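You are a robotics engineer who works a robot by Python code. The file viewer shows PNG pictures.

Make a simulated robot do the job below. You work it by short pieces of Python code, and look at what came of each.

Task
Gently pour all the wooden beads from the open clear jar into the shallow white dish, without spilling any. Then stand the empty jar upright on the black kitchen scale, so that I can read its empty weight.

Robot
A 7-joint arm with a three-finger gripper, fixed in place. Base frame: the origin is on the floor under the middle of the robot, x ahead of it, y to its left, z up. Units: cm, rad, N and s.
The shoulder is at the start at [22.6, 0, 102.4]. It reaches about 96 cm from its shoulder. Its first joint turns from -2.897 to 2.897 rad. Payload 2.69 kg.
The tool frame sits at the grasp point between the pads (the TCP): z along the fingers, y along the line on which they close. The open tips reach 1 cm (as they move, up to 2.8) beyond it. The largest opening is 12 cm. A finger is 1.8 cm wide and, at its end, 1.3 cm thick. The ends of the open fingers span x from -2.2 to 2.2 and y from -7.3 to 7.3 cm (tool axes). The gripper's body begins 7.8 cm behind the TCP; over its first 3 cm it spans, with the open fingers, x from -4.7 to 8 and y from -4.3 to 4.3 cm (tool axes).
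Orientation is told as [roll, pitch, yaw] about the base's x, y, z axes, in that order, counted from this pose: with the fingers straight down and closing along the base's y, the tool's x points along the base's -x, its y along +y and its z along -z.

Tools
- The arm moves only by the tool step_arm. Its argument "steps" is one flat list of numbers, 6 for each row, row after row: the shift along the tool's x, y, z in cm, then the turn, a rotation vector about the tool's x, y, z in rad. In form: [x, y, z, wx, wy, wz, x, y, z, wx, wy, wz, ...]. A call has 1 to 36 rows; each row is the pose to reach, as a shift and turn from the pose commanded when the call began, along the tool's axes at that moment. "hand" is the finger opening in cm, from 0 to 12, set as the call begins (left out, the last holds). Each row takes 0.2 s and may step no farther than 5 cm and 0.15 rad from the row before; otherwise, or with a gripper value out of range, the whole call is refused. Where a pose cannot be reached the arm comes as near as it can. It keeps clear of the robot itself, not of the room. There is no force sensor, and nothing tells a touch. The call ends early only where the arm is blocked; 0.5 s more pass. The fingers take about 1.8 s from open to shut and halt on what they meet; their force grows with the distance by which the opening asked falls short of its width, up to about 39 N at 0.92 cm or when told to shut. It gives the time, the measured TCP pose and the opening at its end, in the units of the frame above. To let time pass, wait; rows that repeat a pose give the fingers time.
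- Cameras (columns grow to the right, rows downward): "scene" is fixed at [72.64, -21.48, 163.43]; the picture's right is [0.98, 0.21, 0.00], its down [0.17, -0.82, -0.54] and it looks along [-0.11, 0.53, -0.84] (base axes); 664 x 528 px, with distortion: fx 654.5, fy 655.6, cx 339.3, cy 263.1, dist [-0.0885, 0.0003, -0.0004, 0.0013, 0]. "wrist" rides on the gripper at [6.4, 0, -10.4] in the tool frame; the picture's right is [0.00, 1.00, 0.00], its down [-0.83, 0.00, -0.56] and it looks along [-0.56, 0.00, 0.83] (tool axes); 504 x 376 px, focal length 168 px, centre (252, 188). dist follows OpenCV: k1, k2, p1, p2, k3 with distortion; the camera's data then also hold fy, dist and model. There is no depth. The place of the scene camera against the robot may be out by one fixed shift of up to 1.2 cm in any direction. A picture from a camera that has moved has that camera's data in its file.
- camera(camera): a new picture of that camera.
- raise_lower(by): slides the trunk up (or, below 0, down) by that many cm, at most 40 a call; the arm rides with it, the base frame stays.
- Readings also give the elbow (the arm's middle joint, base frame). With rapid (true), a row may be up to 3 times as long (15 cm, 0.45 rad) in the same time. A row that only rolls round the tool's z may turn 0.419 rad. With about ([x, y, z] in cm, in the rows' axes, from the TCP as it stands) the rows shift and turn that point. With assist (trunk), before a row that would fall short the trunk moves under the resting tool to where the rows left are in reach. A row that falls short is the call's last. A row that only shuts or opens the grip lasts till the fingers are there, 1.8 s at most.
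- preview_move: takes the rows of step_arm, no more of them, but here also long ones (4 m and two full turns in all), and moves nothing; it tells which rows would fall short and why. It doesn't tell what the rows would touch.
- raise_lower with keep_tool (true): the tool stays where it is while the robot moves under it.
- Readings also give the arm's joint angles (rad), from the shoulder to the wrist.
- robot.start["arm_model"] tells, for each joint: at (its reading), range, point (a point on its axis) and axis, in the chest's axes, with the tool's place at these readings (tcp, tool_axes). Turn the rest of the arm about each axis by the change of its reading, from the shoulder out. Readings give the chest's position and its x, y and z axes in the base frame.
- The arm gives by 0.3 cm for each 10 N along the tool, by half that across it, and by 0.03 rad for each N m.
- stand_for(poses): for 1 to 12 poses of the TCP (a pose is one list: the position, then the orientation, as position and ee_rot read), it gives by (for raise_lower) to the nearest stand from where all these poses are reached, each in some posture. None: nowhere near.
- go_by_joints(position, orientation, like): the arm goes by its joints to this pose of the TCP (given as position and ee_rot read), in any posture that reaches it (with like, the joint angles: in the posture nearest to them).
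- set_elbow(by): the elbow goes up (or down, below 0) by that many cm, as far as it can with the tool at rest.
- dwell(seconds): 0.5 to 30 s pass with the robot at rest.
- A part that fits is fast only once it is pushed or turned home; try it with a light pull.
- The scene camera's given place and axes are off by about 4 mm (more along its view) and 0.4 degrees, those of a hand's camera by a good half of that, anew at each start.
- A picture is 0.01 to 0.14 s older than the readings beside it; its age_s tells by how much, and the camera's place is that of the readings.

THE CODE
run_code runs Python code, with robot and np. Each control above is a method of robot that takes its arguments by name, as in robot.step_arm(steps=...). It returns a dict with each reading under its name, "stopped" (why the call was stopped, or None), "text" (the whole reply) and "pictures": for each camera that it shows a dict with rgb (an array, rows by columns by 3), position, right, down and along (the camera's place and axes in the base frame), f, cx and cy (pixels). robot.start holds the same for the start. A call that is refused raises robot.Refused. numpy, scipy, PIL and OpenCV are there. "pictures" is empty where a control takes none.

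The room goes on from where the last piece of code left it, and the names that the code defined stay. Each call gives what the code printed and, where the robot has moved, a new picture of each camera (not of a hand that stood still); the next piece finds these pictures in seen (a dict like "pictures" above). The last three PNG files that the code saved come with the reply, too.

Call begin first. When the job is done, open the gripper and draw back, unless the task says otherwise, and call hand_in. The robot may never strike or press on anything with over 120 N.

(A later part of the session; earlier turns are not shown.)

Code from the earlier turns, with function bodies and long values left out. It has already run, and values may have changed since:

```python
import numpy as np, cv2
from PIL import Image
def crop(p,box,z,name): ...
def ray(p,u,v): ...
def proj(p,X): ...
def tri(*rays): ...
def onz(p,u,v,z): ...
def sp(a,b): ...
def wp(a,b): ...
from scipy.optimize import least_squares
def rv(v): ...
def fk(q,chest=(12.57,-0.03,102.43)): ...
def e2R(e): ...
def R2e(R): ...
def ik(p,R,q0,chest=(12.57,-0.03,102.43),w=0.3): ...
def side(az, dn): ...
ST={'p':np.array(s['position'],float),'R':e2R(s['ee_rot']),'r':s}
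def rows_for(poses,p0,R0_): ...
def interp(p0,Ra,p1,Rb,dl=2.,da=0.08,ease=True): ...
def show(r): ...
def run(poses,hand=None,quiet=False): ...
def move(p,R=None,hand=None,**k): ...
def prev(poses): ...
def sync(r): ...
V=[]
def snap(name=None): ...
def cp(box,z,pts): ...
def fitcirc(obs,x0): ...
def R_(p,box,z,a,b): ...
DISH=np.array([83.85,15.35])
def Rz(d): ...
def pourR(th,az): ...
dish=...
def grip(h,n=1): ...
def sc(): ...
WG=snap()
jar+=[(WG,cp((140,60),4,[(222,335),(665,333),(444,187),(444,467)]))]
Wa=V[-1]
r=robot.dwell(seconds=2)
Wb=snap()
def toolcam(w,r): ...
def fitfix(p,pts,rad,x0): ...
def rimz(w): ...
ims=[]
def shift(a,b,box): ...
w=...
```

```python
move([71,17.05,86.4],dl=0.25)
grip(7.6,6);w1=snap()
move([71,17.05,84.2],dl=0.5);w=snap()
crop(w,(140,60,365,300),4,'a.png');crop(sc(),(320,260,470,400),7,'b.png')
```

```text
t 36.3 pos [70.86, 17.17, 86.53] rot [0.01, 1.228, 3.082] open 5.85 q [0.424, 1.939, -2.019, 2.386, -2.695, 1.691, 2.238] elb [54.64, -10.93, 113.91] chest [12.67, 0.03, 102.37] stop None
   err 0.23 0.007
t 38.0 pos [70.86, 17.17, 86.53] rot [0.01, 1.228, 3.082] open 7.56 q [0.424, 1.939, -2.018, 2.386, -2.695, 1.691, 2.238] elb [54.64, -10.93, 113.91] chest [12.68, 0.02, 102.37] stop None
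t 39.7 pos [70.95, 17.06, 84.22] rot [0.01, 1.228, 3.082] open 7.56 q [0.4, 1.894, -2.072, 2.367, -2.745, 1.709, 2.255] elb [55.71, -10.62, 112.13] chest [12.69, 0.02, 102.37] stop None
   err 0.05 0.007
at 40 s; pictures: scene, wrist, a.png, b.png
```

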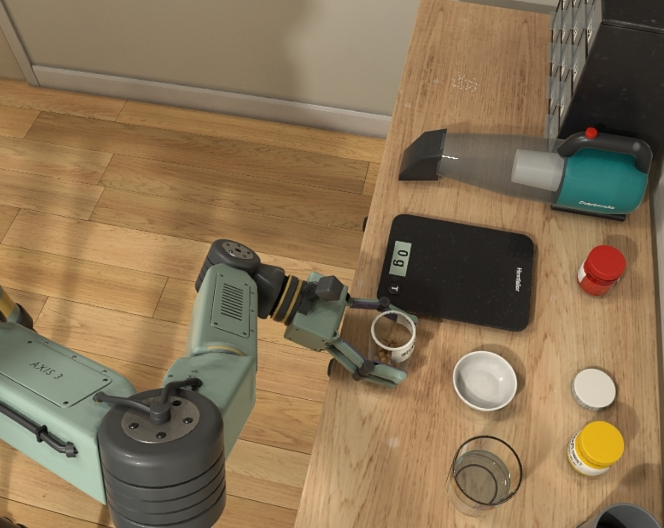

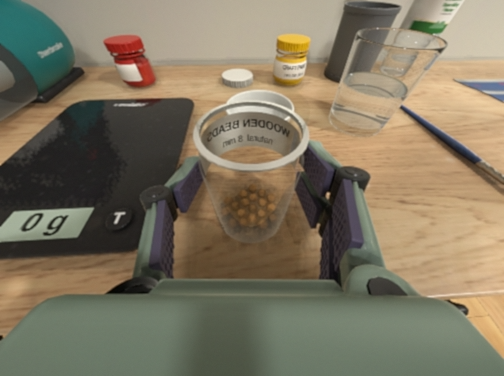

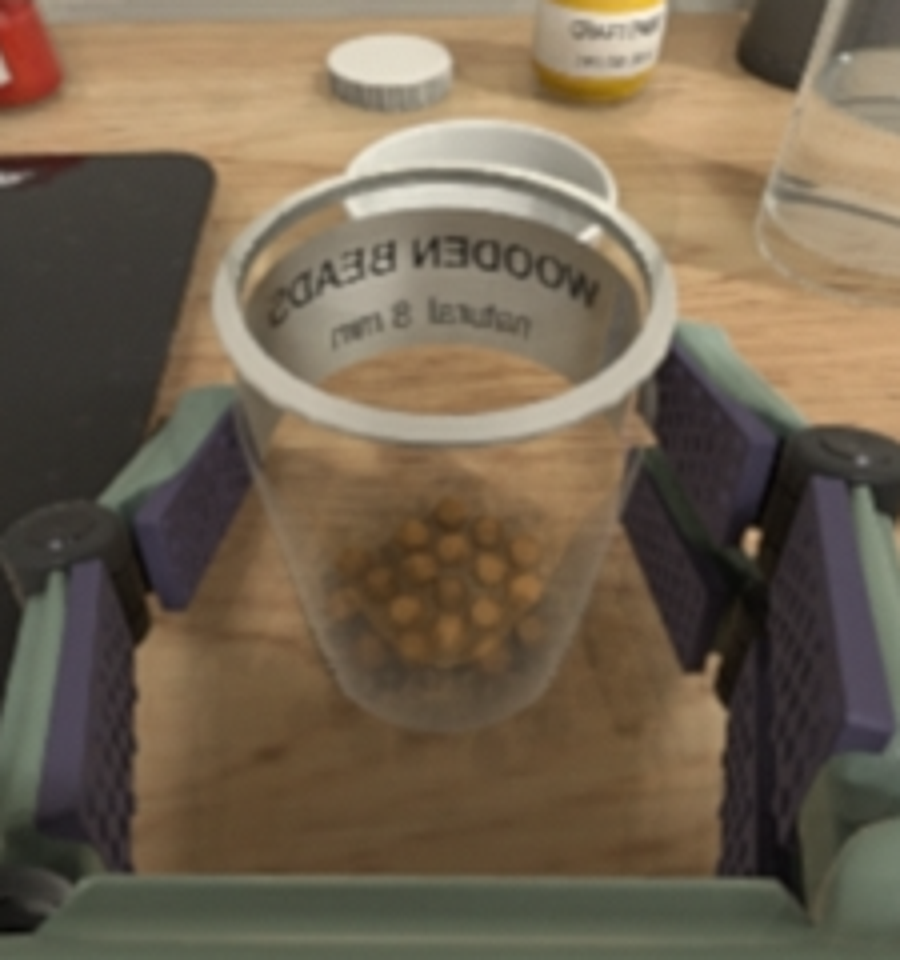

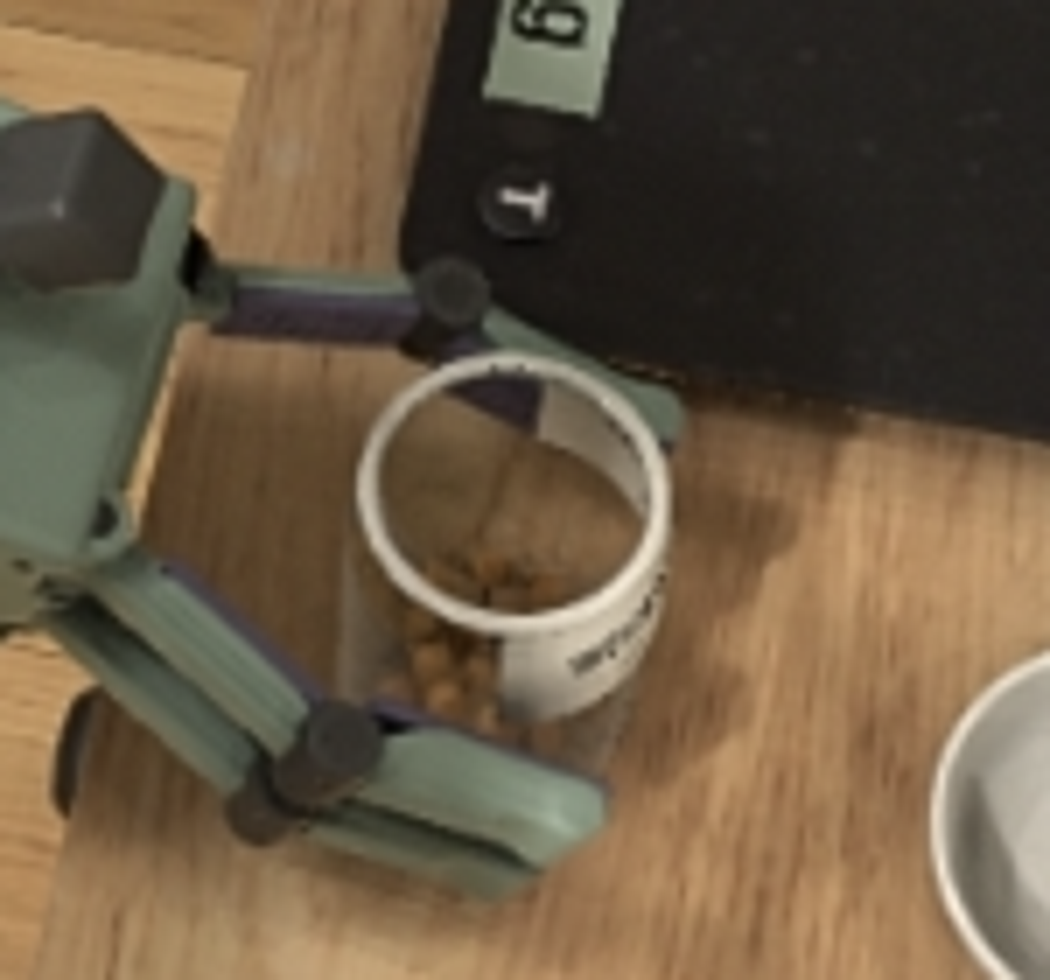

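```python
r=grip(5.0,8);r=robot.dwell(seconds=1);show(r)
Gp=np.array(r['position']);GR=e2R(r['ee_rot']);WG=snap()
ims=[WG['rgb'][90:260,185:320]]
for z in (84.6,85.2,86.2):
    move([71,17.05,z],dl=0.25);w=snap();ims.append(w['rgb'][90:260,185:320]);print(shift(WG,w,(215,118,290,175)))
Image.fromarray(np.hstack(ims)).resize((135*4*3,170*3),Image.BICUBIC).save('a.png')
crop(WG,(180,90,325,255),6,'b.png')
```

```text
t 42.1 pos [70.95, 17.05, 84.22] rot [0.008, 1.228, 3.08] open 5.83 q [0.401, 1.894, -2.072, 2.367, -2.745, 1.707, 2.255] elb [55.71, -10.62, 112.13] chest [12.68, 0.02, 102.37] stop None
t 43.1 pos [70.95, 17.05, 84.22] rot [0.008, 1.228, 3.08] open 5.83 q [0.401, 1.894, -2.072, 2.367, -2.745, 1.707, 2.255] elb [55.71, -10.62, 112.13] chest [12.68, 0.02, 102.37] stop None
t 44.0 pos [70.81, 17.12, 84.66] rot [0.01, 1.228, 3.082] open 5.83 q [0.407, 1.902, -2.059, 2.37, -2.737, 1.705, 2.25] elb [55.76, -10.93, 112.66] chest [12.68, 0.02, 102.37] stop None
   err 0.21 0.007
(array([-0.04,  0.02], dtype=float32), 0.986)
t 44.9 pos [70.99, 16.97, 85.31] rot [0.008, 1.228, 3.08] open 5.83 q [0.414, 1.911, -2.046, 2.375, -2.724, 1.702, 2.243] elb [55.37, -10.86, 112.83] chest [12.68, 0.02, 102.37] stop None
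   err 0.14 0.007
(array([-0. , -0.1], dtype=float32), 0.972)
t 46.2 pos [71.02, 17.11, 86.31] rot [0.008, 1.228, 3.082] open 5.83 q [0.426, 1.927, -2.016, 2.384, -2.704, 1.696, 2.229] elb [55.15, -11.37, 113.43] chest [12.68, 0.02, 102.37] stop None
   err 0.13 0.007
(array([ 0.04, -0.09], dtype=float32), 0.912)
at 46 s; pictures: scene, wrist, a.png, b.png
```

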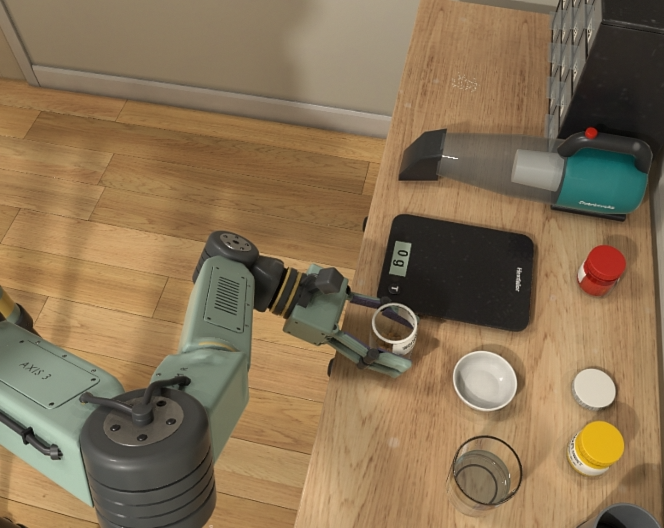

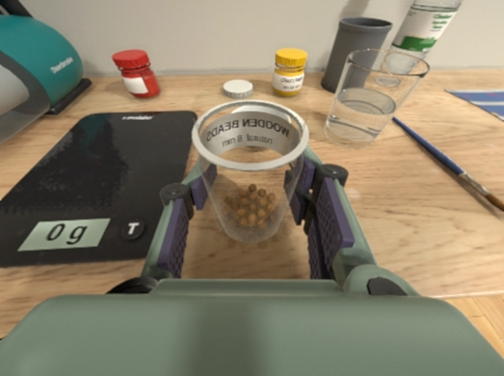

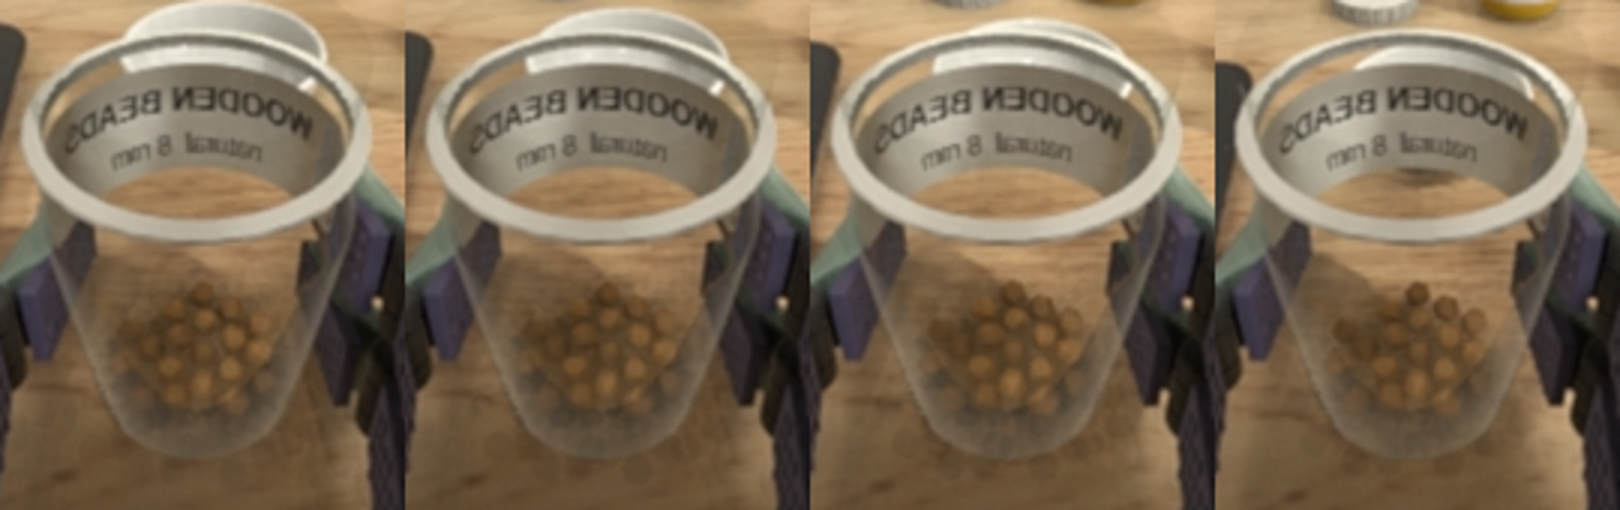

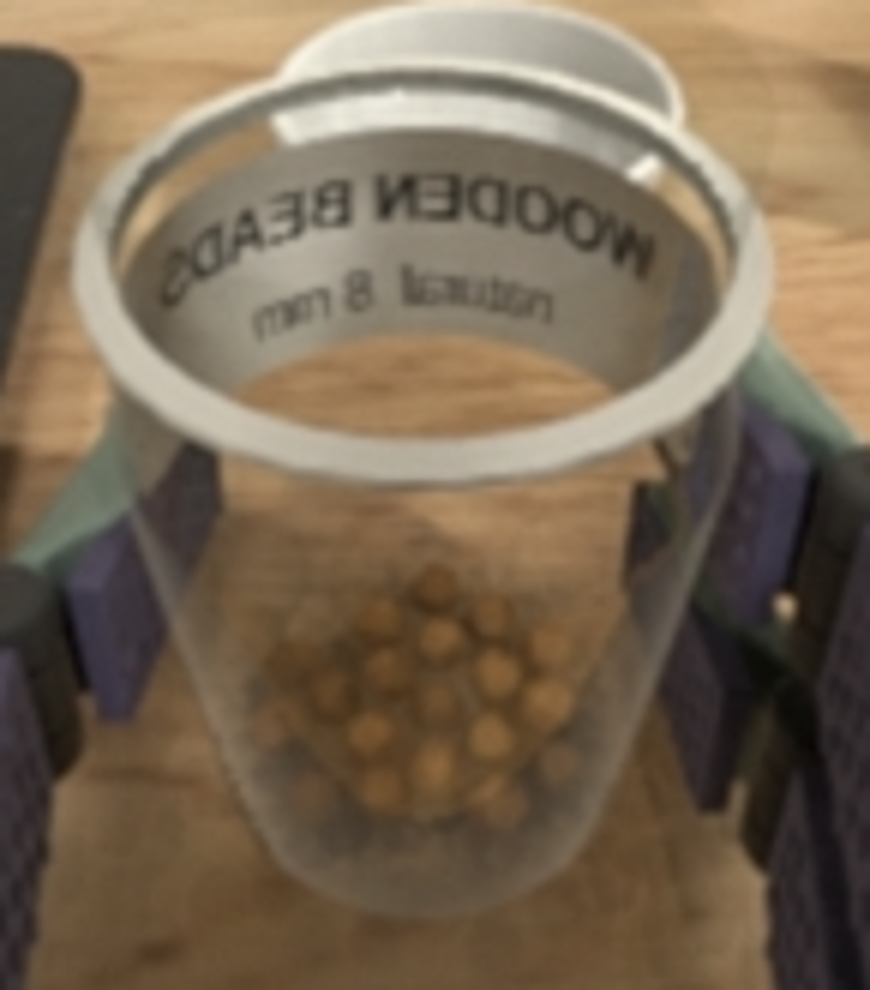

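```python
c,res=fitfix(WG,cp((180,90),6,[(73,268),(774,268),(425,56),(425,486)]),2.92,[71,17,88.]);print(c,res)
c[2]=88.75
up=GR.T@np.array([0,0,1.]);fw=np.cross(up,[0,1,0]);fw/=np.linalg.norm(fw)
if fw[2]<0: fw=-fw
lat=np.cross(up,fw)
Ct=GR.T@(c-Gp);Lt=Ct+2.92*fw;print('up',up,'fw',fw,'rim c',Ct,'lip',Lt)
JT=np.c_[fw,lat,up]   # jar axes in the tool frame
def jarR(th,az):  # tool orientation for jar tilted th toward azimuth az
    return Rz(az)@rv([0,np.radians(th),0])@JT.T
def pose(th,az,lip):
    R=jarR(th,az);return np.array(lip,float)-R@Lt,R
move([73,16.5,94],dl=1.0)
move([75,16,95],jarR(35,0),dl=1.0,da=0.05)
w=snap();print(shift(WG,w,(215,118,290,175)))
move([76,16,95],jarR(66,0),dl=1.0,da=0.04)
w=snap();print(shift(WG,w,(215,118,290,175)))
crop(w,(180,90,325,255),6,'a.png')
```

```text
[70.87 17.1  88.67] [-0.03 -0.03  0.02  0.03]
up [ 0.94  0.   -0.34] fw [ 0.34 -0.    0.94] rim c [ 4.24 -0.03 -1.6 ] lip [ 5.22 -0.03  1.15]
t 49.1 pos [72.9, 16.51, 94.03] rot [0.008, 1.228, 3.08] open 5.83 q [0.579, 1.953, -1.744, 2.374, -2.58, 1.641, 2.011] elb [52.77, -15.4, 115.01] chest [12.64, -0.06, 102.3] stop None
   err 0.1 0.007
t 53.1 pos [74.98, 16.05, 95.08] rot [0.01, 0.622, -3.136] open 5.83 q [0.672, 1.859, -1.417, 2.044, -1.861, 1.477, 1.422] elb [51.42, -18.79, 113.25] chest [12.62, -0.0, 102.44] stop None
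   err 0.1 0.008
(array([0.13, 0.9 ], dtype=float32), 0.815)
t 57.6 pos [75.86, 15.97, 95.05] rot [0.008, 0.084, -3.134] open 5.83 q [0.504, 1.815, -1.4, 1.562, -1.405, 1.705, 1.082] elb [54.47, -13.88, 111.68] chest [12.61, -0.0, 102.44] stop None
   err 0.15 0.011
(array([ 0.16, -0.09], dtype=float32), 0.661)
at 58 s; pictures: scene, wrist, a.png
```

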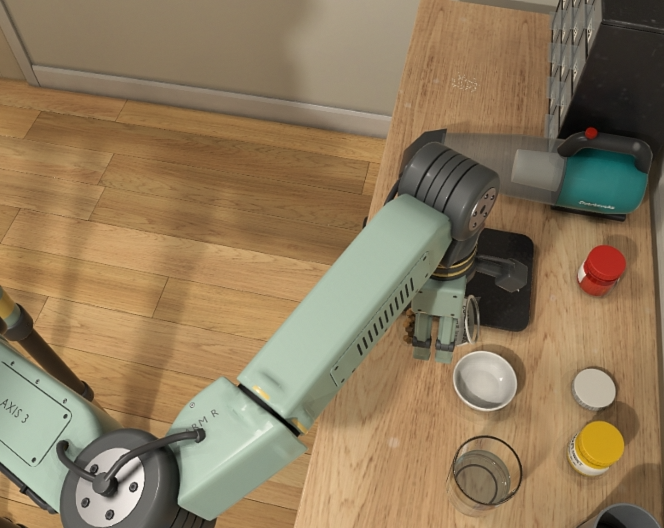

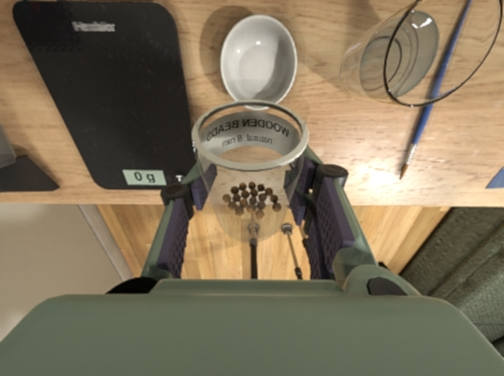

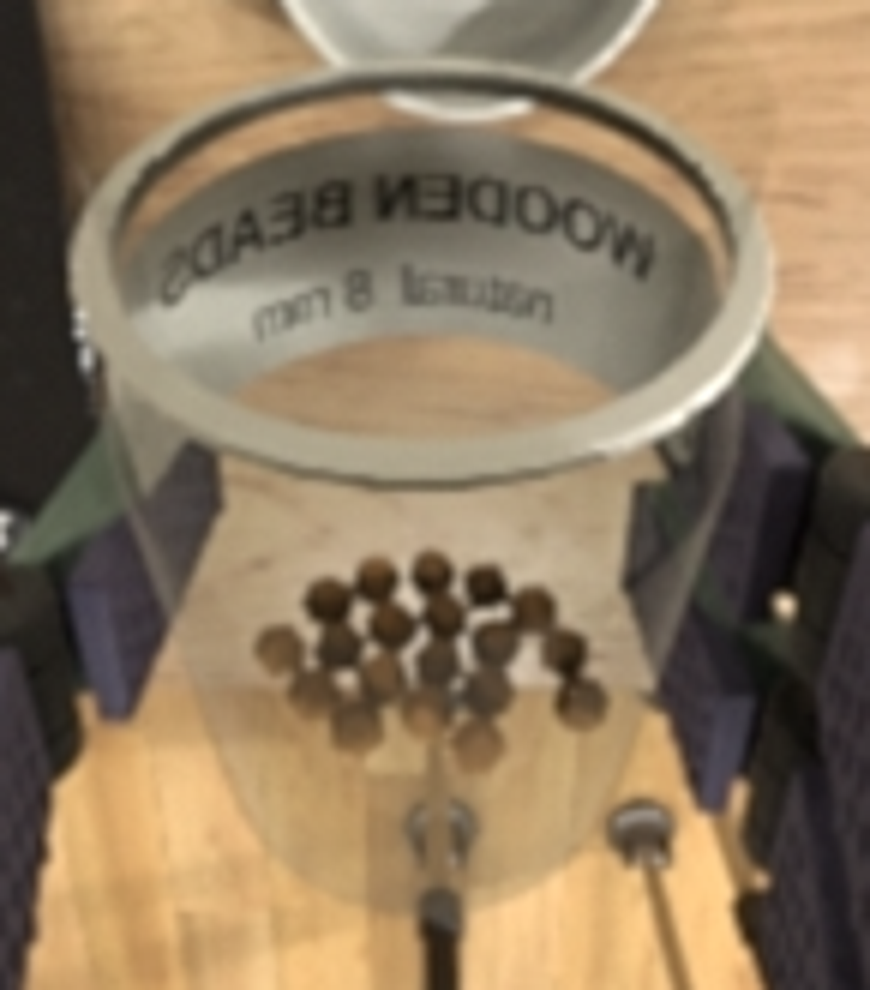

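```python
ts=np.linspace(0,1,73)[1:];ts=ts*ts*(3-2*ts)
p0=ST['p'].copy();p1=np.array([85,15.4,93.])
P=[(p0+(p1-p0)*t,jarR(66,180*t)) for t in ts]
r=prev(P[3::4]+[pose(66,180,[85.3,15.35,88]),pose(75,180,[85.3,15.35,85]),pose(90,180,[85.3,15.35,83.7]),pose(110,180,[85.3,15.35,83]),pose(130,180,[85.3,15.35,83])])
if 'every row is in reach' in r['text']:
    run(P);w=snap();crop(w,(150,0,355,255),4,'a.png')
```

```text
every row is in reach
t 65.4 pos [80.31, 15.66, 94.23] rot [0.0, 0.074, -1.566] open 5.83 q [0.424, 1.726, -1.361, 1.311, -1.426, 1.754, -0.653] elb [56.06, -11.39, 108.77] chest [12.61, -0.0, 102.44] stop None
   err 0.3 0.003
t 72.7 pos [84.89, 15.54, 93.15] rot [-0.001, 0.073, 0.004] open 5.83 q [0.237, 1.742, -1.431, 0.937, -1.463, 1.838, -2.416] elb [57.76, -5.07, 108.77] chest [12.61, 0.0, 102.21] stop None
   err 0.23 0.004
at 73 s; pictures: scene, wrist, a.png
```

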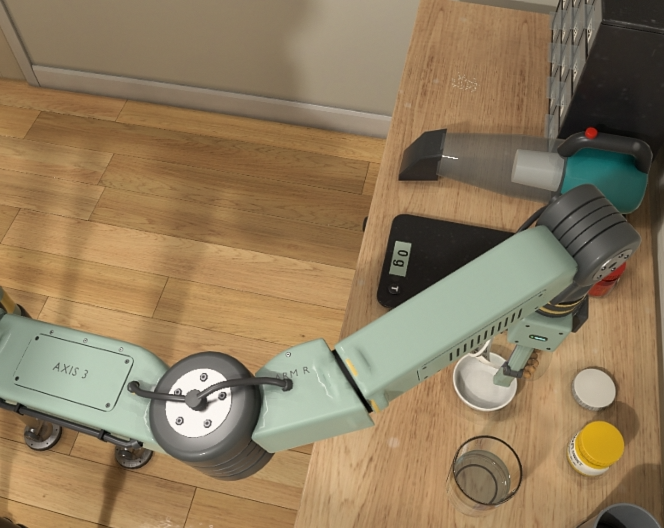

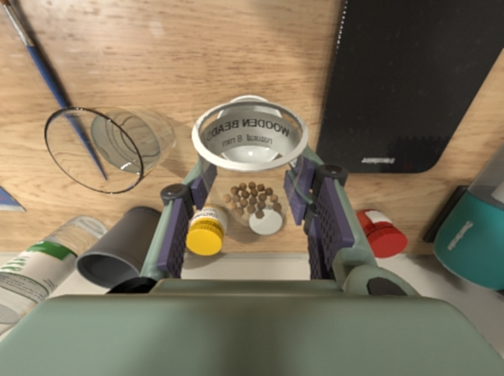

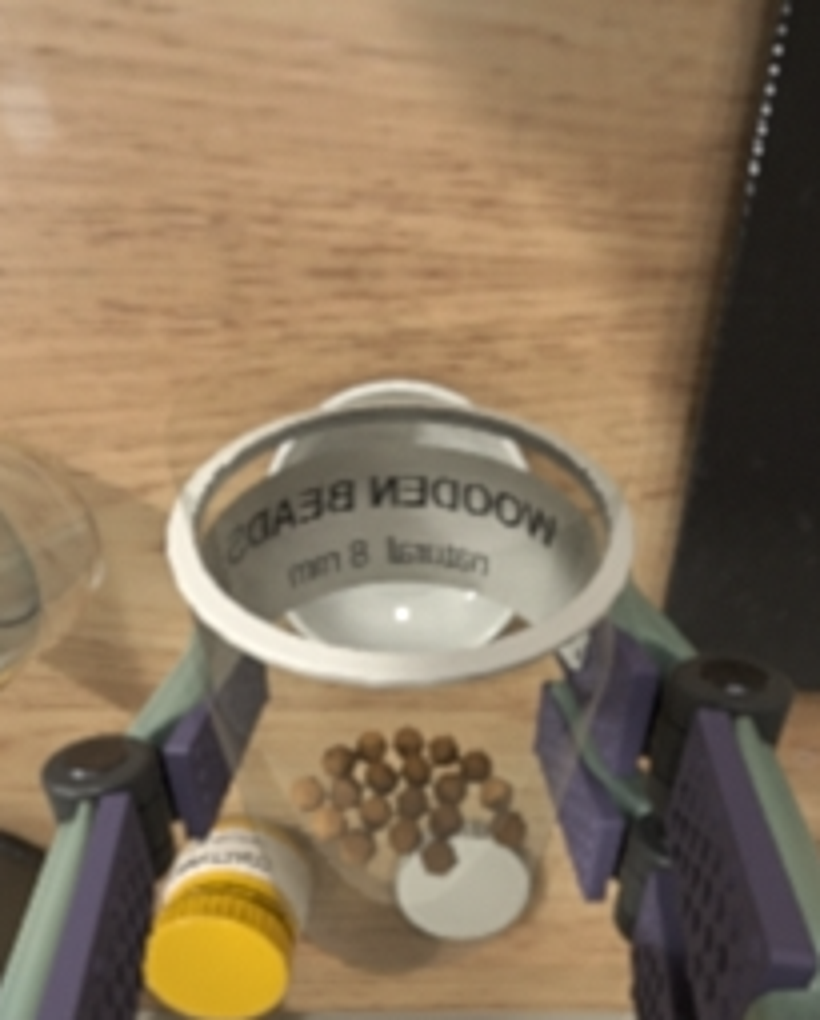

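```python
DZ=83.06;DR=4.37
def jarpts():
    ph=np.linspace(0,2*np.pi,72,endpoint=False);out=[]
    for a in np.arange(0,8.8,0.1):
        rad=2.95 if a<0.5 else 3.05
        out.append(Ct-a*up+rad*(np.outer(np.cos(ph),fw)+np.outer(np.sin(ph),lat)))
    return np.vstack(out)
JP=jarpts()
FP=np.array([[x,y,z] for x in np.linspace(-2.2,2.2,9) for y in (-4.4,-3.7,-2.9,2.9,3.7,4.4) for z in (2.7,1.5,0)])
def clear(p,R):
    o=[]
    for Q in (JP,FP):
        X=Q@R.T+p;rr=np.hypot(*(X[:,:2]-DISH).T)
        # dish profile (top surface) as polyline
        prof=np.array([[0,81.0],[2.2,81.0],[3.4,81.6],[3.9,82.3],[4.15,DZ],[DR,DZ],[DR,80.05],[30,80.05]])
        S=np.vstack([np.linspace(prof[i],prof[i+1],12 if i<6 else 200) for i in range(len(prof)-1)])
        from scipy.spatial import cKDTree
        d=cKDTree(S).query(np.c_[rr,X[:,2]])[0];sg=np.where(X[:,2]<np.interp(rr,prof[:,0]+np.arange(8)*1e-6,prof[:,1]),-1,1)
        o.append(round(float((d*sg).min()),2))
    return o
def lipz(th,lx,c=0.45):
    for z in np.arange(88,81,-0.05):
        if min(clear(*pose(th,180,[lx,DISH[1],z])))<c:return z+0.05
for th in (70,75,80,85,90,95,100,110,120,130):
    z=lipz(th,85.2);print(th,round(z,2),clear(*pose(th,180,[85.2,DISH[1],z])),pose(th,180,[85.2,DISH[1],z])[0])
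move(*pose(70,180,[85.3,15.35,87.0]),dl=0.6,da=0.02)
w=snap();crop(w,(170,10,335,255),4,'a.png');crop(sc(),(430,310,590,440),6,'b.png')
```

```text
70 84.8 [0.47, 0.87] [90.43 15.4  85.92]
75 84.5 [0.48, 0.96] [90.31 15.4  86.07]
80 84.2 [0.47, 1.05] [90.15 15.4  86.21]
85 83.95 [0.49, 1.12] [89.96 15.4  86.38]
90 83.65 [0.46, 1.16] [89.73 15.4  86.49]
95 83.4 [0.45, 1.19] [89.47 15.4  86.62]
100 83.15 [0.45, 1.2] [89.17 15.4  86.73]
110 82.7 [0.49, 1.17] [88.49 15.4  86.91]
120 82.15 [0.48, 1.03] [87.71 15.4  86.87]
130 81.5 [0.48, 0.77] [86.85 15.4  86.58]
t 76.7 pos [90.35, 15.4, 88.2] rot [-0.001, 0.003, 0.001] open 5.83 q [0.113, 1.691, -1.496, 0.672, -1.553, 1.714, -2.58] elb [58.53, -0.75, 106.82] chest [12.62, 0.01, 102.21] stop None
   err 0.2 0.004
at 77 s; pictures: scene, wrist, a.png, b.png
```

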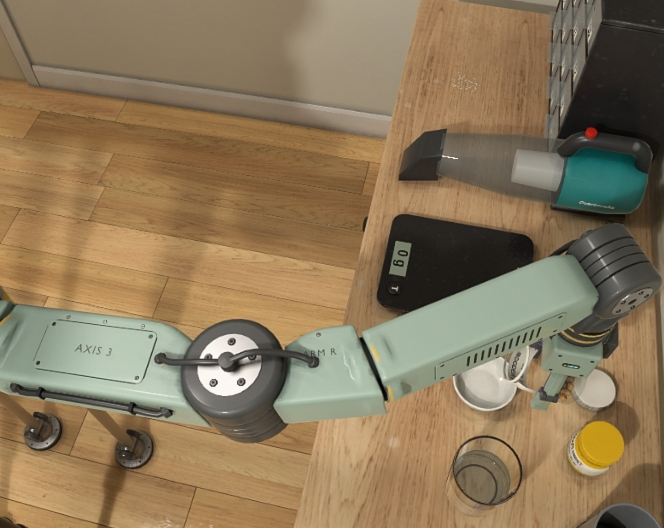

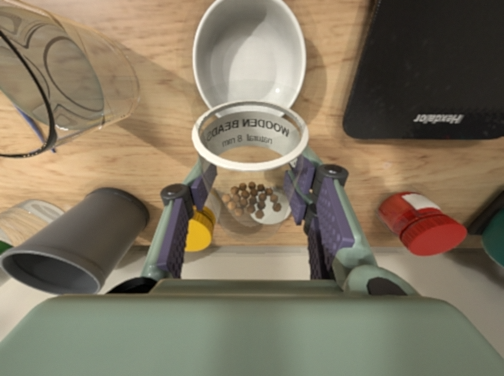

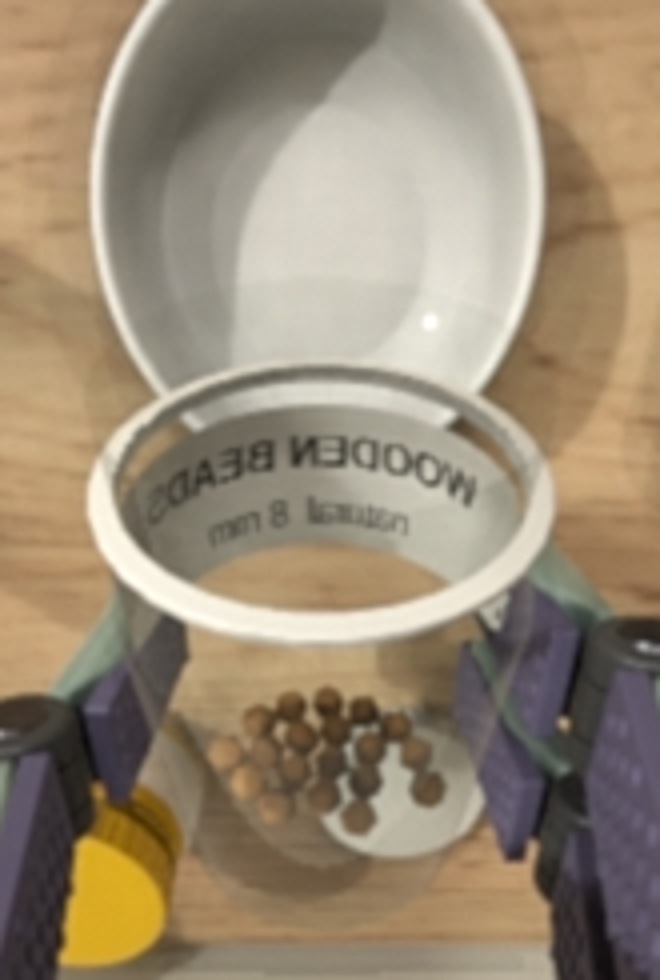

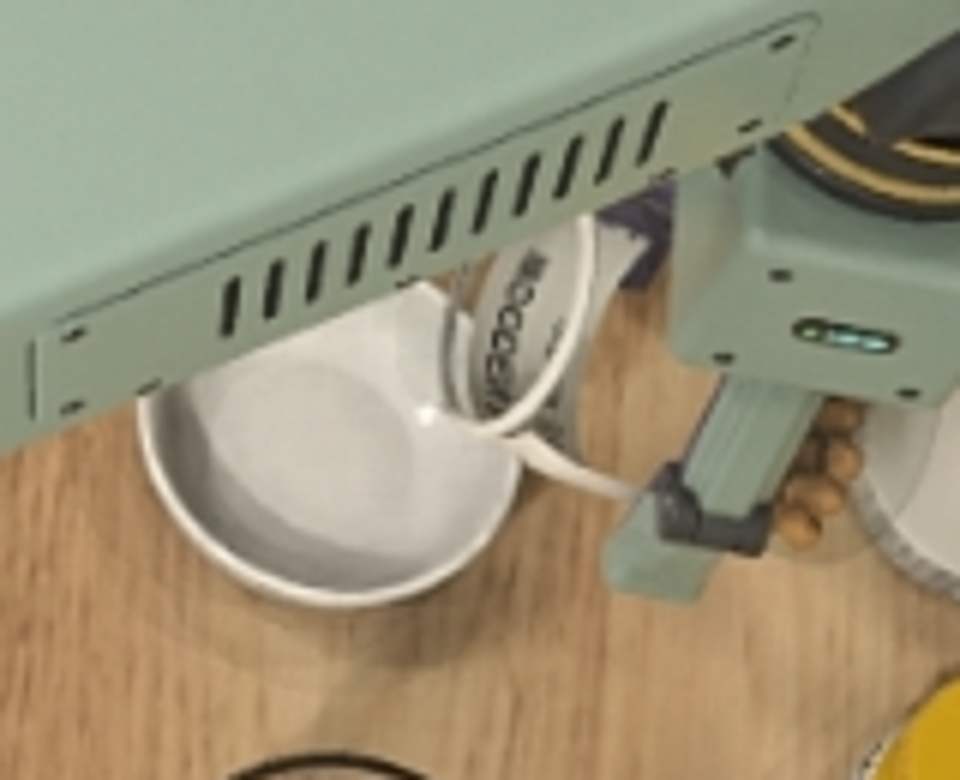

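```python
Wd=V[-1]
pts=cp((170,10),4,[(89,180),(546,185),(127,0),(501,0),(158,394),(481,398),(108,300),(530,300)])
print('fix r',fitfix(Wd,pts,DR,[84,15,83.]))
print('all',fitcirc(dish+[(Wd,pts)],[84,15,83,4.4]))
def overlay(w,curves,box,z,name):
    im=np.array(Image.fromarray(w['rgb']).crop(box).resize(((box[2]-box[0])*z,(box[3]-box[1])*z),Image.BICUBIC))
    for C,col in curves:
        uv=(proj(w,C)+.5-np.array(box[:2]))*z
        for u,v in uv: cv2.circle(im,(int(u),int(v)),2,col,-1)
    Image.fromarray(im).save(name)
ph=np.linspace(0,2*np.pi,48,endpoint=False)
def circ(c,r,z):return np.c_[c[0]+r*np.cos(ph),c[1]+r*np.sin(ph),0*ph+z]
def jarcurves(r):
    p=np.array(r['position']);R=e2R(r['ee_rot'])
    ring=np.outer(np.cos(ph),fw)+np.outer(np.sin(ph),lat)
    return [((Ct+2.92*ring)@R.T+p,(0,0,255)),((Ct-8.7*up+3.0*ring)@R.T+p,(0,255,0))]
overlay(Wd,[(circ(DISH,DR,DZ),(255,0,0)),(circ(DISH,2.2,80.9),(255,0,255))]+jarcurves(ST['r']),(170,0,335,255),4,'a.png')
```

```text
fix r (array([83.52, 15.12, 83.04]), array([-0.08, -0.09,  0.09,  0.03,  0.03,  0.09, -0.04, -0.03]))
all (array([83.74, 15.28, 83.13,  4.36]), np.float64(0.1301848889667773))
at 77 s; pictures: a.png
```

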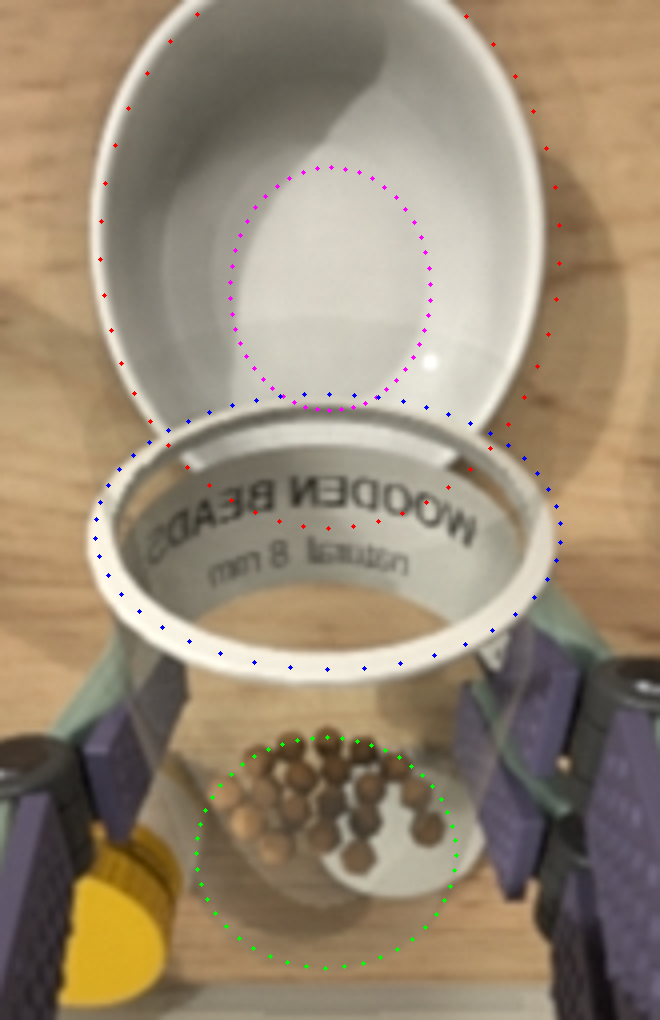

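```python
DISH=np.array([83.62,15.22]);LX=85.1
TH=np.arange(70,136,5);LZ=np.array([lipz(t,LX,0.45) for t in TH]);print(LZ)
ST['th']=70;ST['lip']=np.array([85.3,15.35,87.0])
def tilt(th,lip=None,dps=2.0,cps=1.5):
    lip=np.array([LX,DISH[1],np.interp(th,TH,LZ)]) if lip is None else np.array(lip,float)
    n=int(np.ceil(max(abs(th-ST['th'])/dps,np.linalg.norm(lip-ST['lip'])/cps)/0.2));n=max(n,2)
    ts=np.arange(1,n+1)/n;ts=0.5*ts+0.5*ts*ts*(3-2*ts)
    P=[pose(ST['th']+(th-ST['th'])*t,180,ST['lip']+(lip-ST['lip'])*t) for t in ts]
    r=run(P,quiet=True);ST['th']=th;ST['lip']=lip
    R=e2R(r['ee_rot']);L=np.array(r['position'])+R@Lt
    print('t',r['t'],'tilt',round(np.degrees(np.arccos((R@up)[2])),1),'lip',L,'open',r['opening'],'clear',clear(np.array(r['position']),R),'q',r['joint angles'])
    return r
def montage(ws,name,box=(170,0,335,255),z=2):
    im=np.hstack([w['rgb'][box[1]:box[3],box[0]:box[2]] for w in ws]);Image.fromarray(im).resize((im.shape[1]*z,im.shape[0]*z),Image.BICUBIC).save(name)
ws=[]
for th in (75,80,83,86):
    tilt(th);ws.append(snap())
montage(ws,'a.png');crop(sc(),(430,310,590,440),6,'b.png')
```

```text
[84.75 84.45 84.2  83.9  83.65 83.45 83.2  82.95 82.7  82.45 82.2  81.9  81.6  81.5 ]
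t 79.6 tilt 75.2 lip [85.06 15.24 84.57] open 5.83 clear [0.59, 1.05] q [0.229, 1.663, -1.504, 0.911, -1.592, 1.614, -2.459]
t 82.4 tilt 79.9 lip [85.   15.19 84.33] open 5.83 clear [0.59, 1.1] q [0.293, 1.667, -1.51, 1.054, -1.634, 1.552, -2.381]
t 84.3 tilt 83.1 lip [84.99 15.25 84.26] open 5.83 clear [0.7, 1.14] q [0.333, 1.669, -1.513, 1.143, -1.667, 1.51, -2.33]
t 86.0 tilt 86.2 lip [85.04 15.21 83.89] open 5.83 clear [0.5, 1.2] q [0.363, 1.672, -1.524, 1.22, -1.705, 1.475, -2.281]
at 86 s; pictures: scene, wrist, a.png, b.png
```

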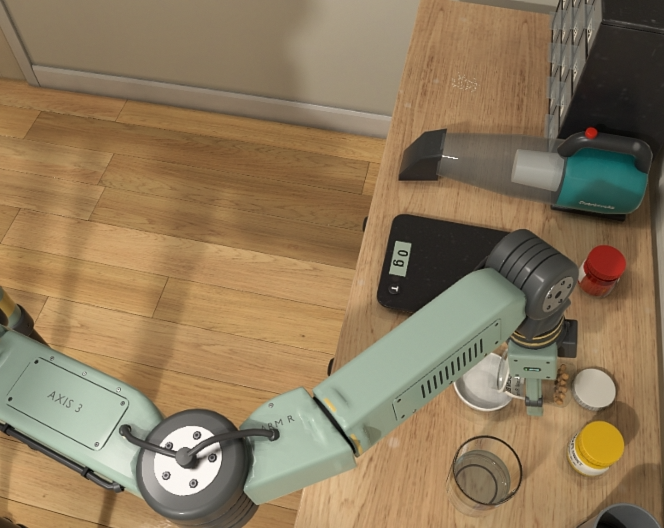

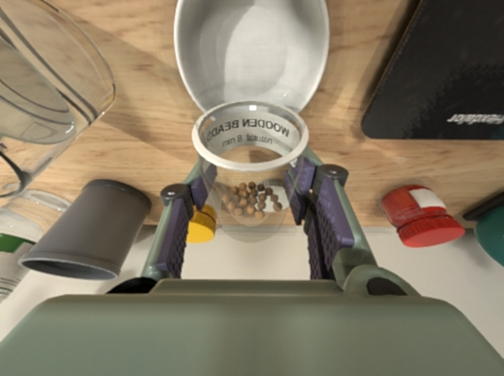

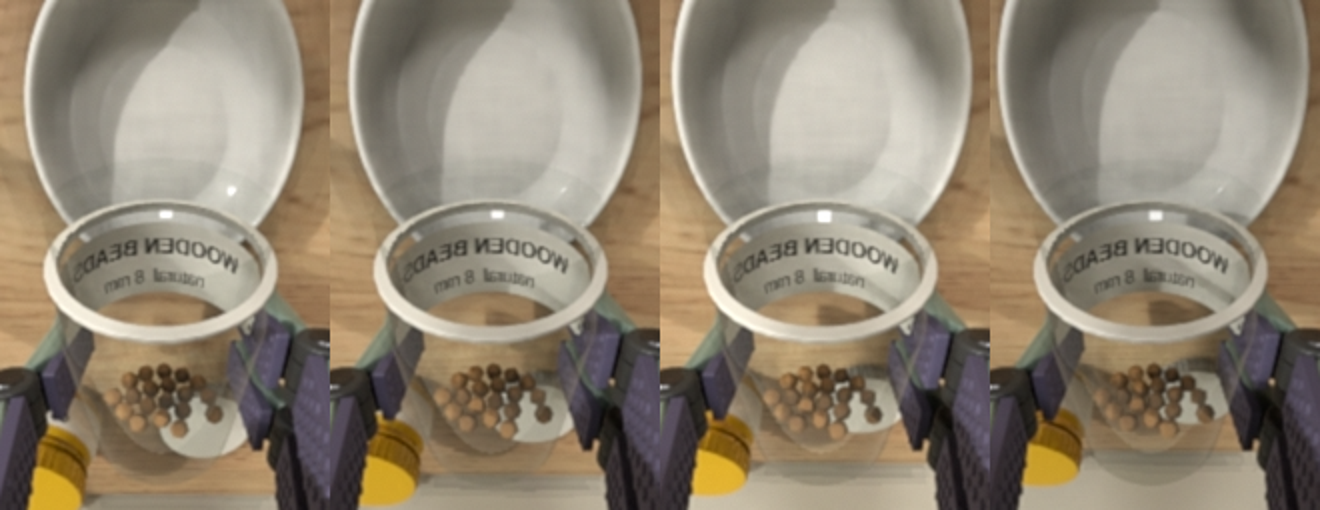

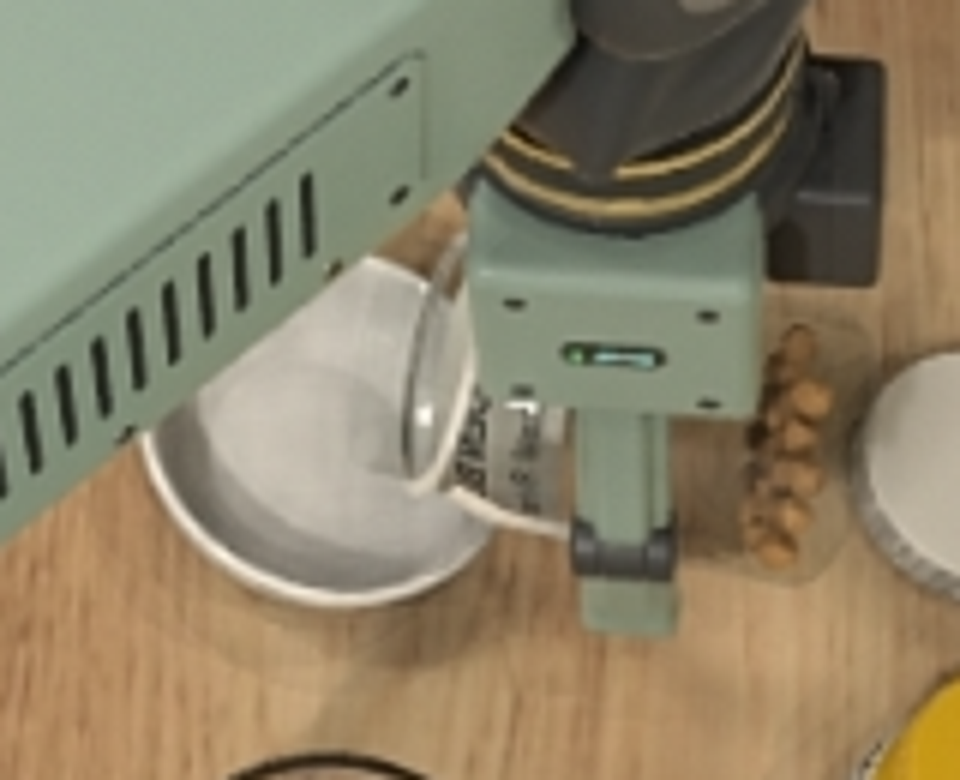

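```python
ws=[]
def beadmask(w):
    hsv=cv2.cvtColor(w['rgb'],cv2.COLOR_RGB2HSV);return hsv
prevw=V[-1]
for th in (87,88,89,90):
    tilt(th,dps=1.5);robot.dwell(seconds=0.7);ws.append(snap())
montage(ws,'a.png');crop(sc(),(430,310,590,440),6,'b.png')
```

```text
t 87.3 tilt 87.1 lip [85.02 15.13 83.93] open 5.83 clear [0.59, 1.19] q [0.375, 1.674, -1.524, 1.244, -1.716, 1.463, -2.267]
t 88.9 tilt 88.2 lip [85.08 15.11 83.96] open 5.83 clear [0.68, 1.25] q [0.387, 1.674, -1.524, 1.269, -1.728, 1.45, -2.251]
t 90.5 tilt 88.9 lip [85.06 15.11 83.86] open 5.83 clear [0.62, 1.23] q [0.394, 1.674, -1.527, 1.286, -1.738, 1.442, -2.239]
t 92.1 tilt 90.0 lip [85.08 15.21 83.76] open 5.83 clear [0.57, 1.28] q [0.403, 1.677, -1.531, 1.309, -1.754, 1.431, -2.222]
at 93 s; pictures: scene, wrist, a.png, b.png
```

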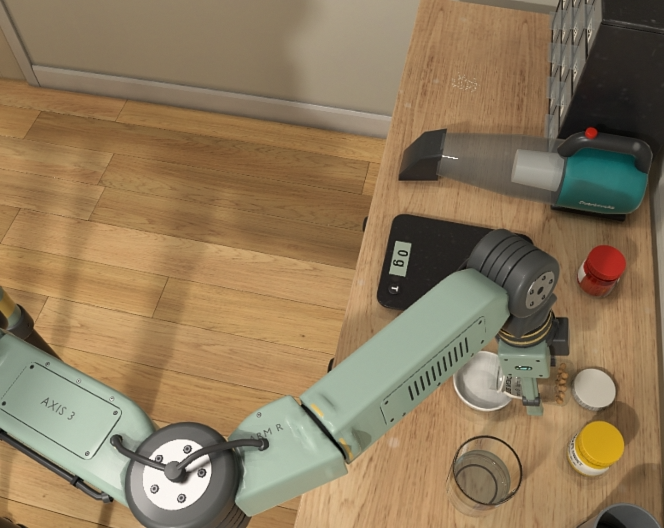

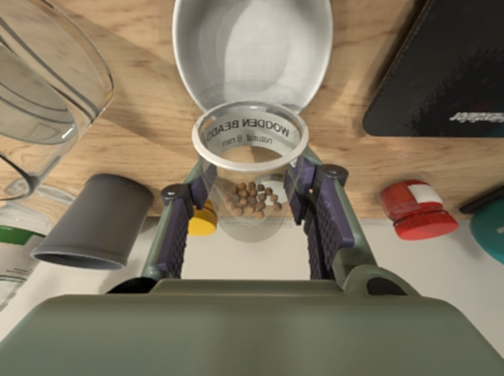

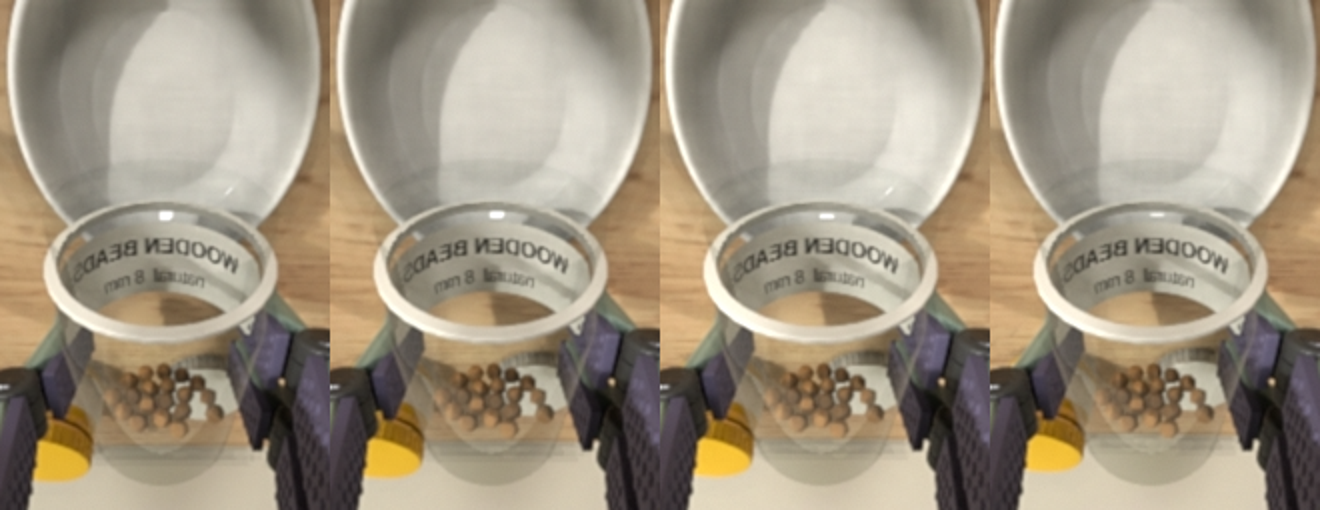

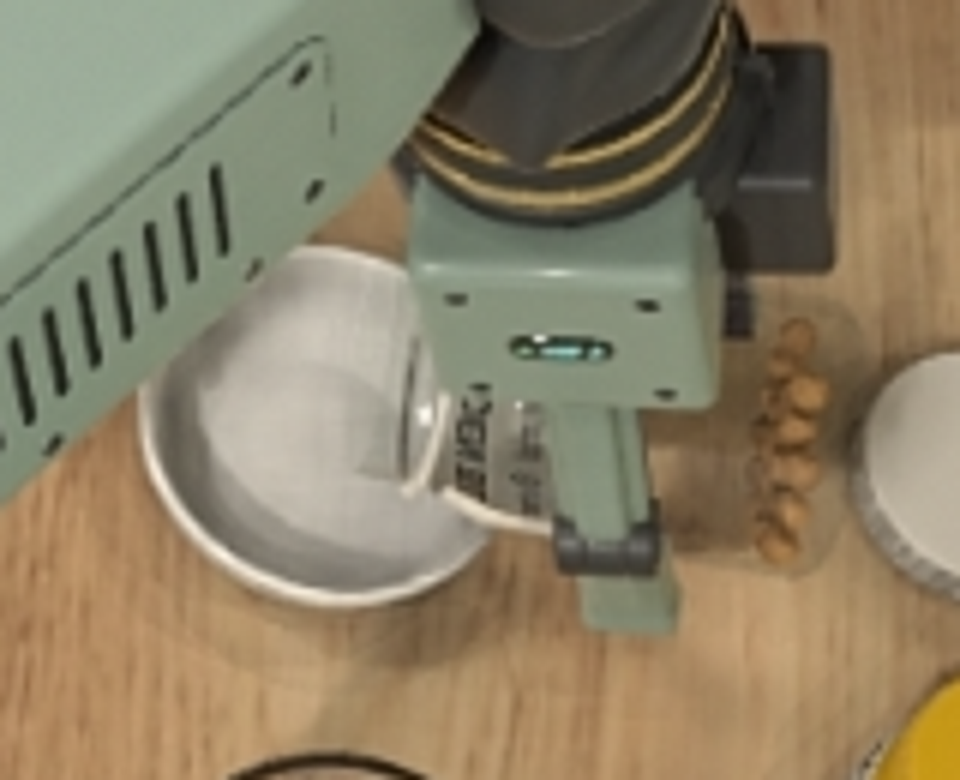

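```python
def pose2(th,lip,phi):
    p,R=pose(th,180,lip);C=p+R@Ct
    R2=R@rv(up*np.radians(phi));return C-R2@Ct,R2
lip=np.array([LX+0.2,DISH[1],83.95])
for phi in (-25,-15,15,25):
    p,R=pose2(88,lip,phi);print(phi,clear(p,R),'wrist',p-23.5*R[:,2])
sgn=1 if (lambda p,R:(p-23.5*R[:,2])[1])(*pose2(88,lip,20))>DISH[1] else -1
tilt(88,lip)
ts=np.linspace(0,1,16)[1:];ts=ts*ts*(3-2*ts)
P=[pose2(88,lip,sgn*20*t) for t in ts]
r=prev(P)
ws=[snap()]
if min(clear(*P[-1]))>0.4 and 'every row' in r['text']:
    run(P);ws.append(snap())
    run([pose2(88,lip,sgn*20*(1-t)) for t in ts]);ws.append(snap())
montage(ws,'a.png',z=3);crop(sc(),(430,310,590,440),6,'b.png')
```

```text
-25 [0.67, 0.72] wrist [ 82.73   5.92 106.97]
-15 [0.67, 0.99] wrist [ 82.78   9.54 108.28]
15 [0.67, 1.0] wrist [ 82.78  20.95 108.26]
25 [0.67, 0.71] wrist [ 82.73  24.56 106.95]
t 94.0 tilt 88.0 lip [85.23 15.19 84.05] open 5.83 clear [0.77, 1.44] q [0.382, 1.677, -1.525, 1.257, -1.726, 1.452, -2.257]
every row is in reach
t 97.1 pos [89.86, 15.17, 86.62] rot [-0.366, -0.292, 0.119] open 5.83 q [0.204, 1.751, -1.688, 1.138, -1.817, 1.614, -2.288] elb [58.09, -3.58, 108.36] chest [12.61, 0.0, 102.21] stop None
   err 0.09 0.008
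t 100.6 pos [89.91, 15.34, 86.67] rot [-0.01, -0.308, 0.002] open 5.83 q [0.379, 1.684, -1.538, 1.253, -1.717, 1.449, -2.255] elb [57.17, -9.69, 106.33] chest [12.61, 0.0, 102.21] stop None
   err 0.09 0.01
at 101 s; pictures: scene, wrist, a.png, b.png
```

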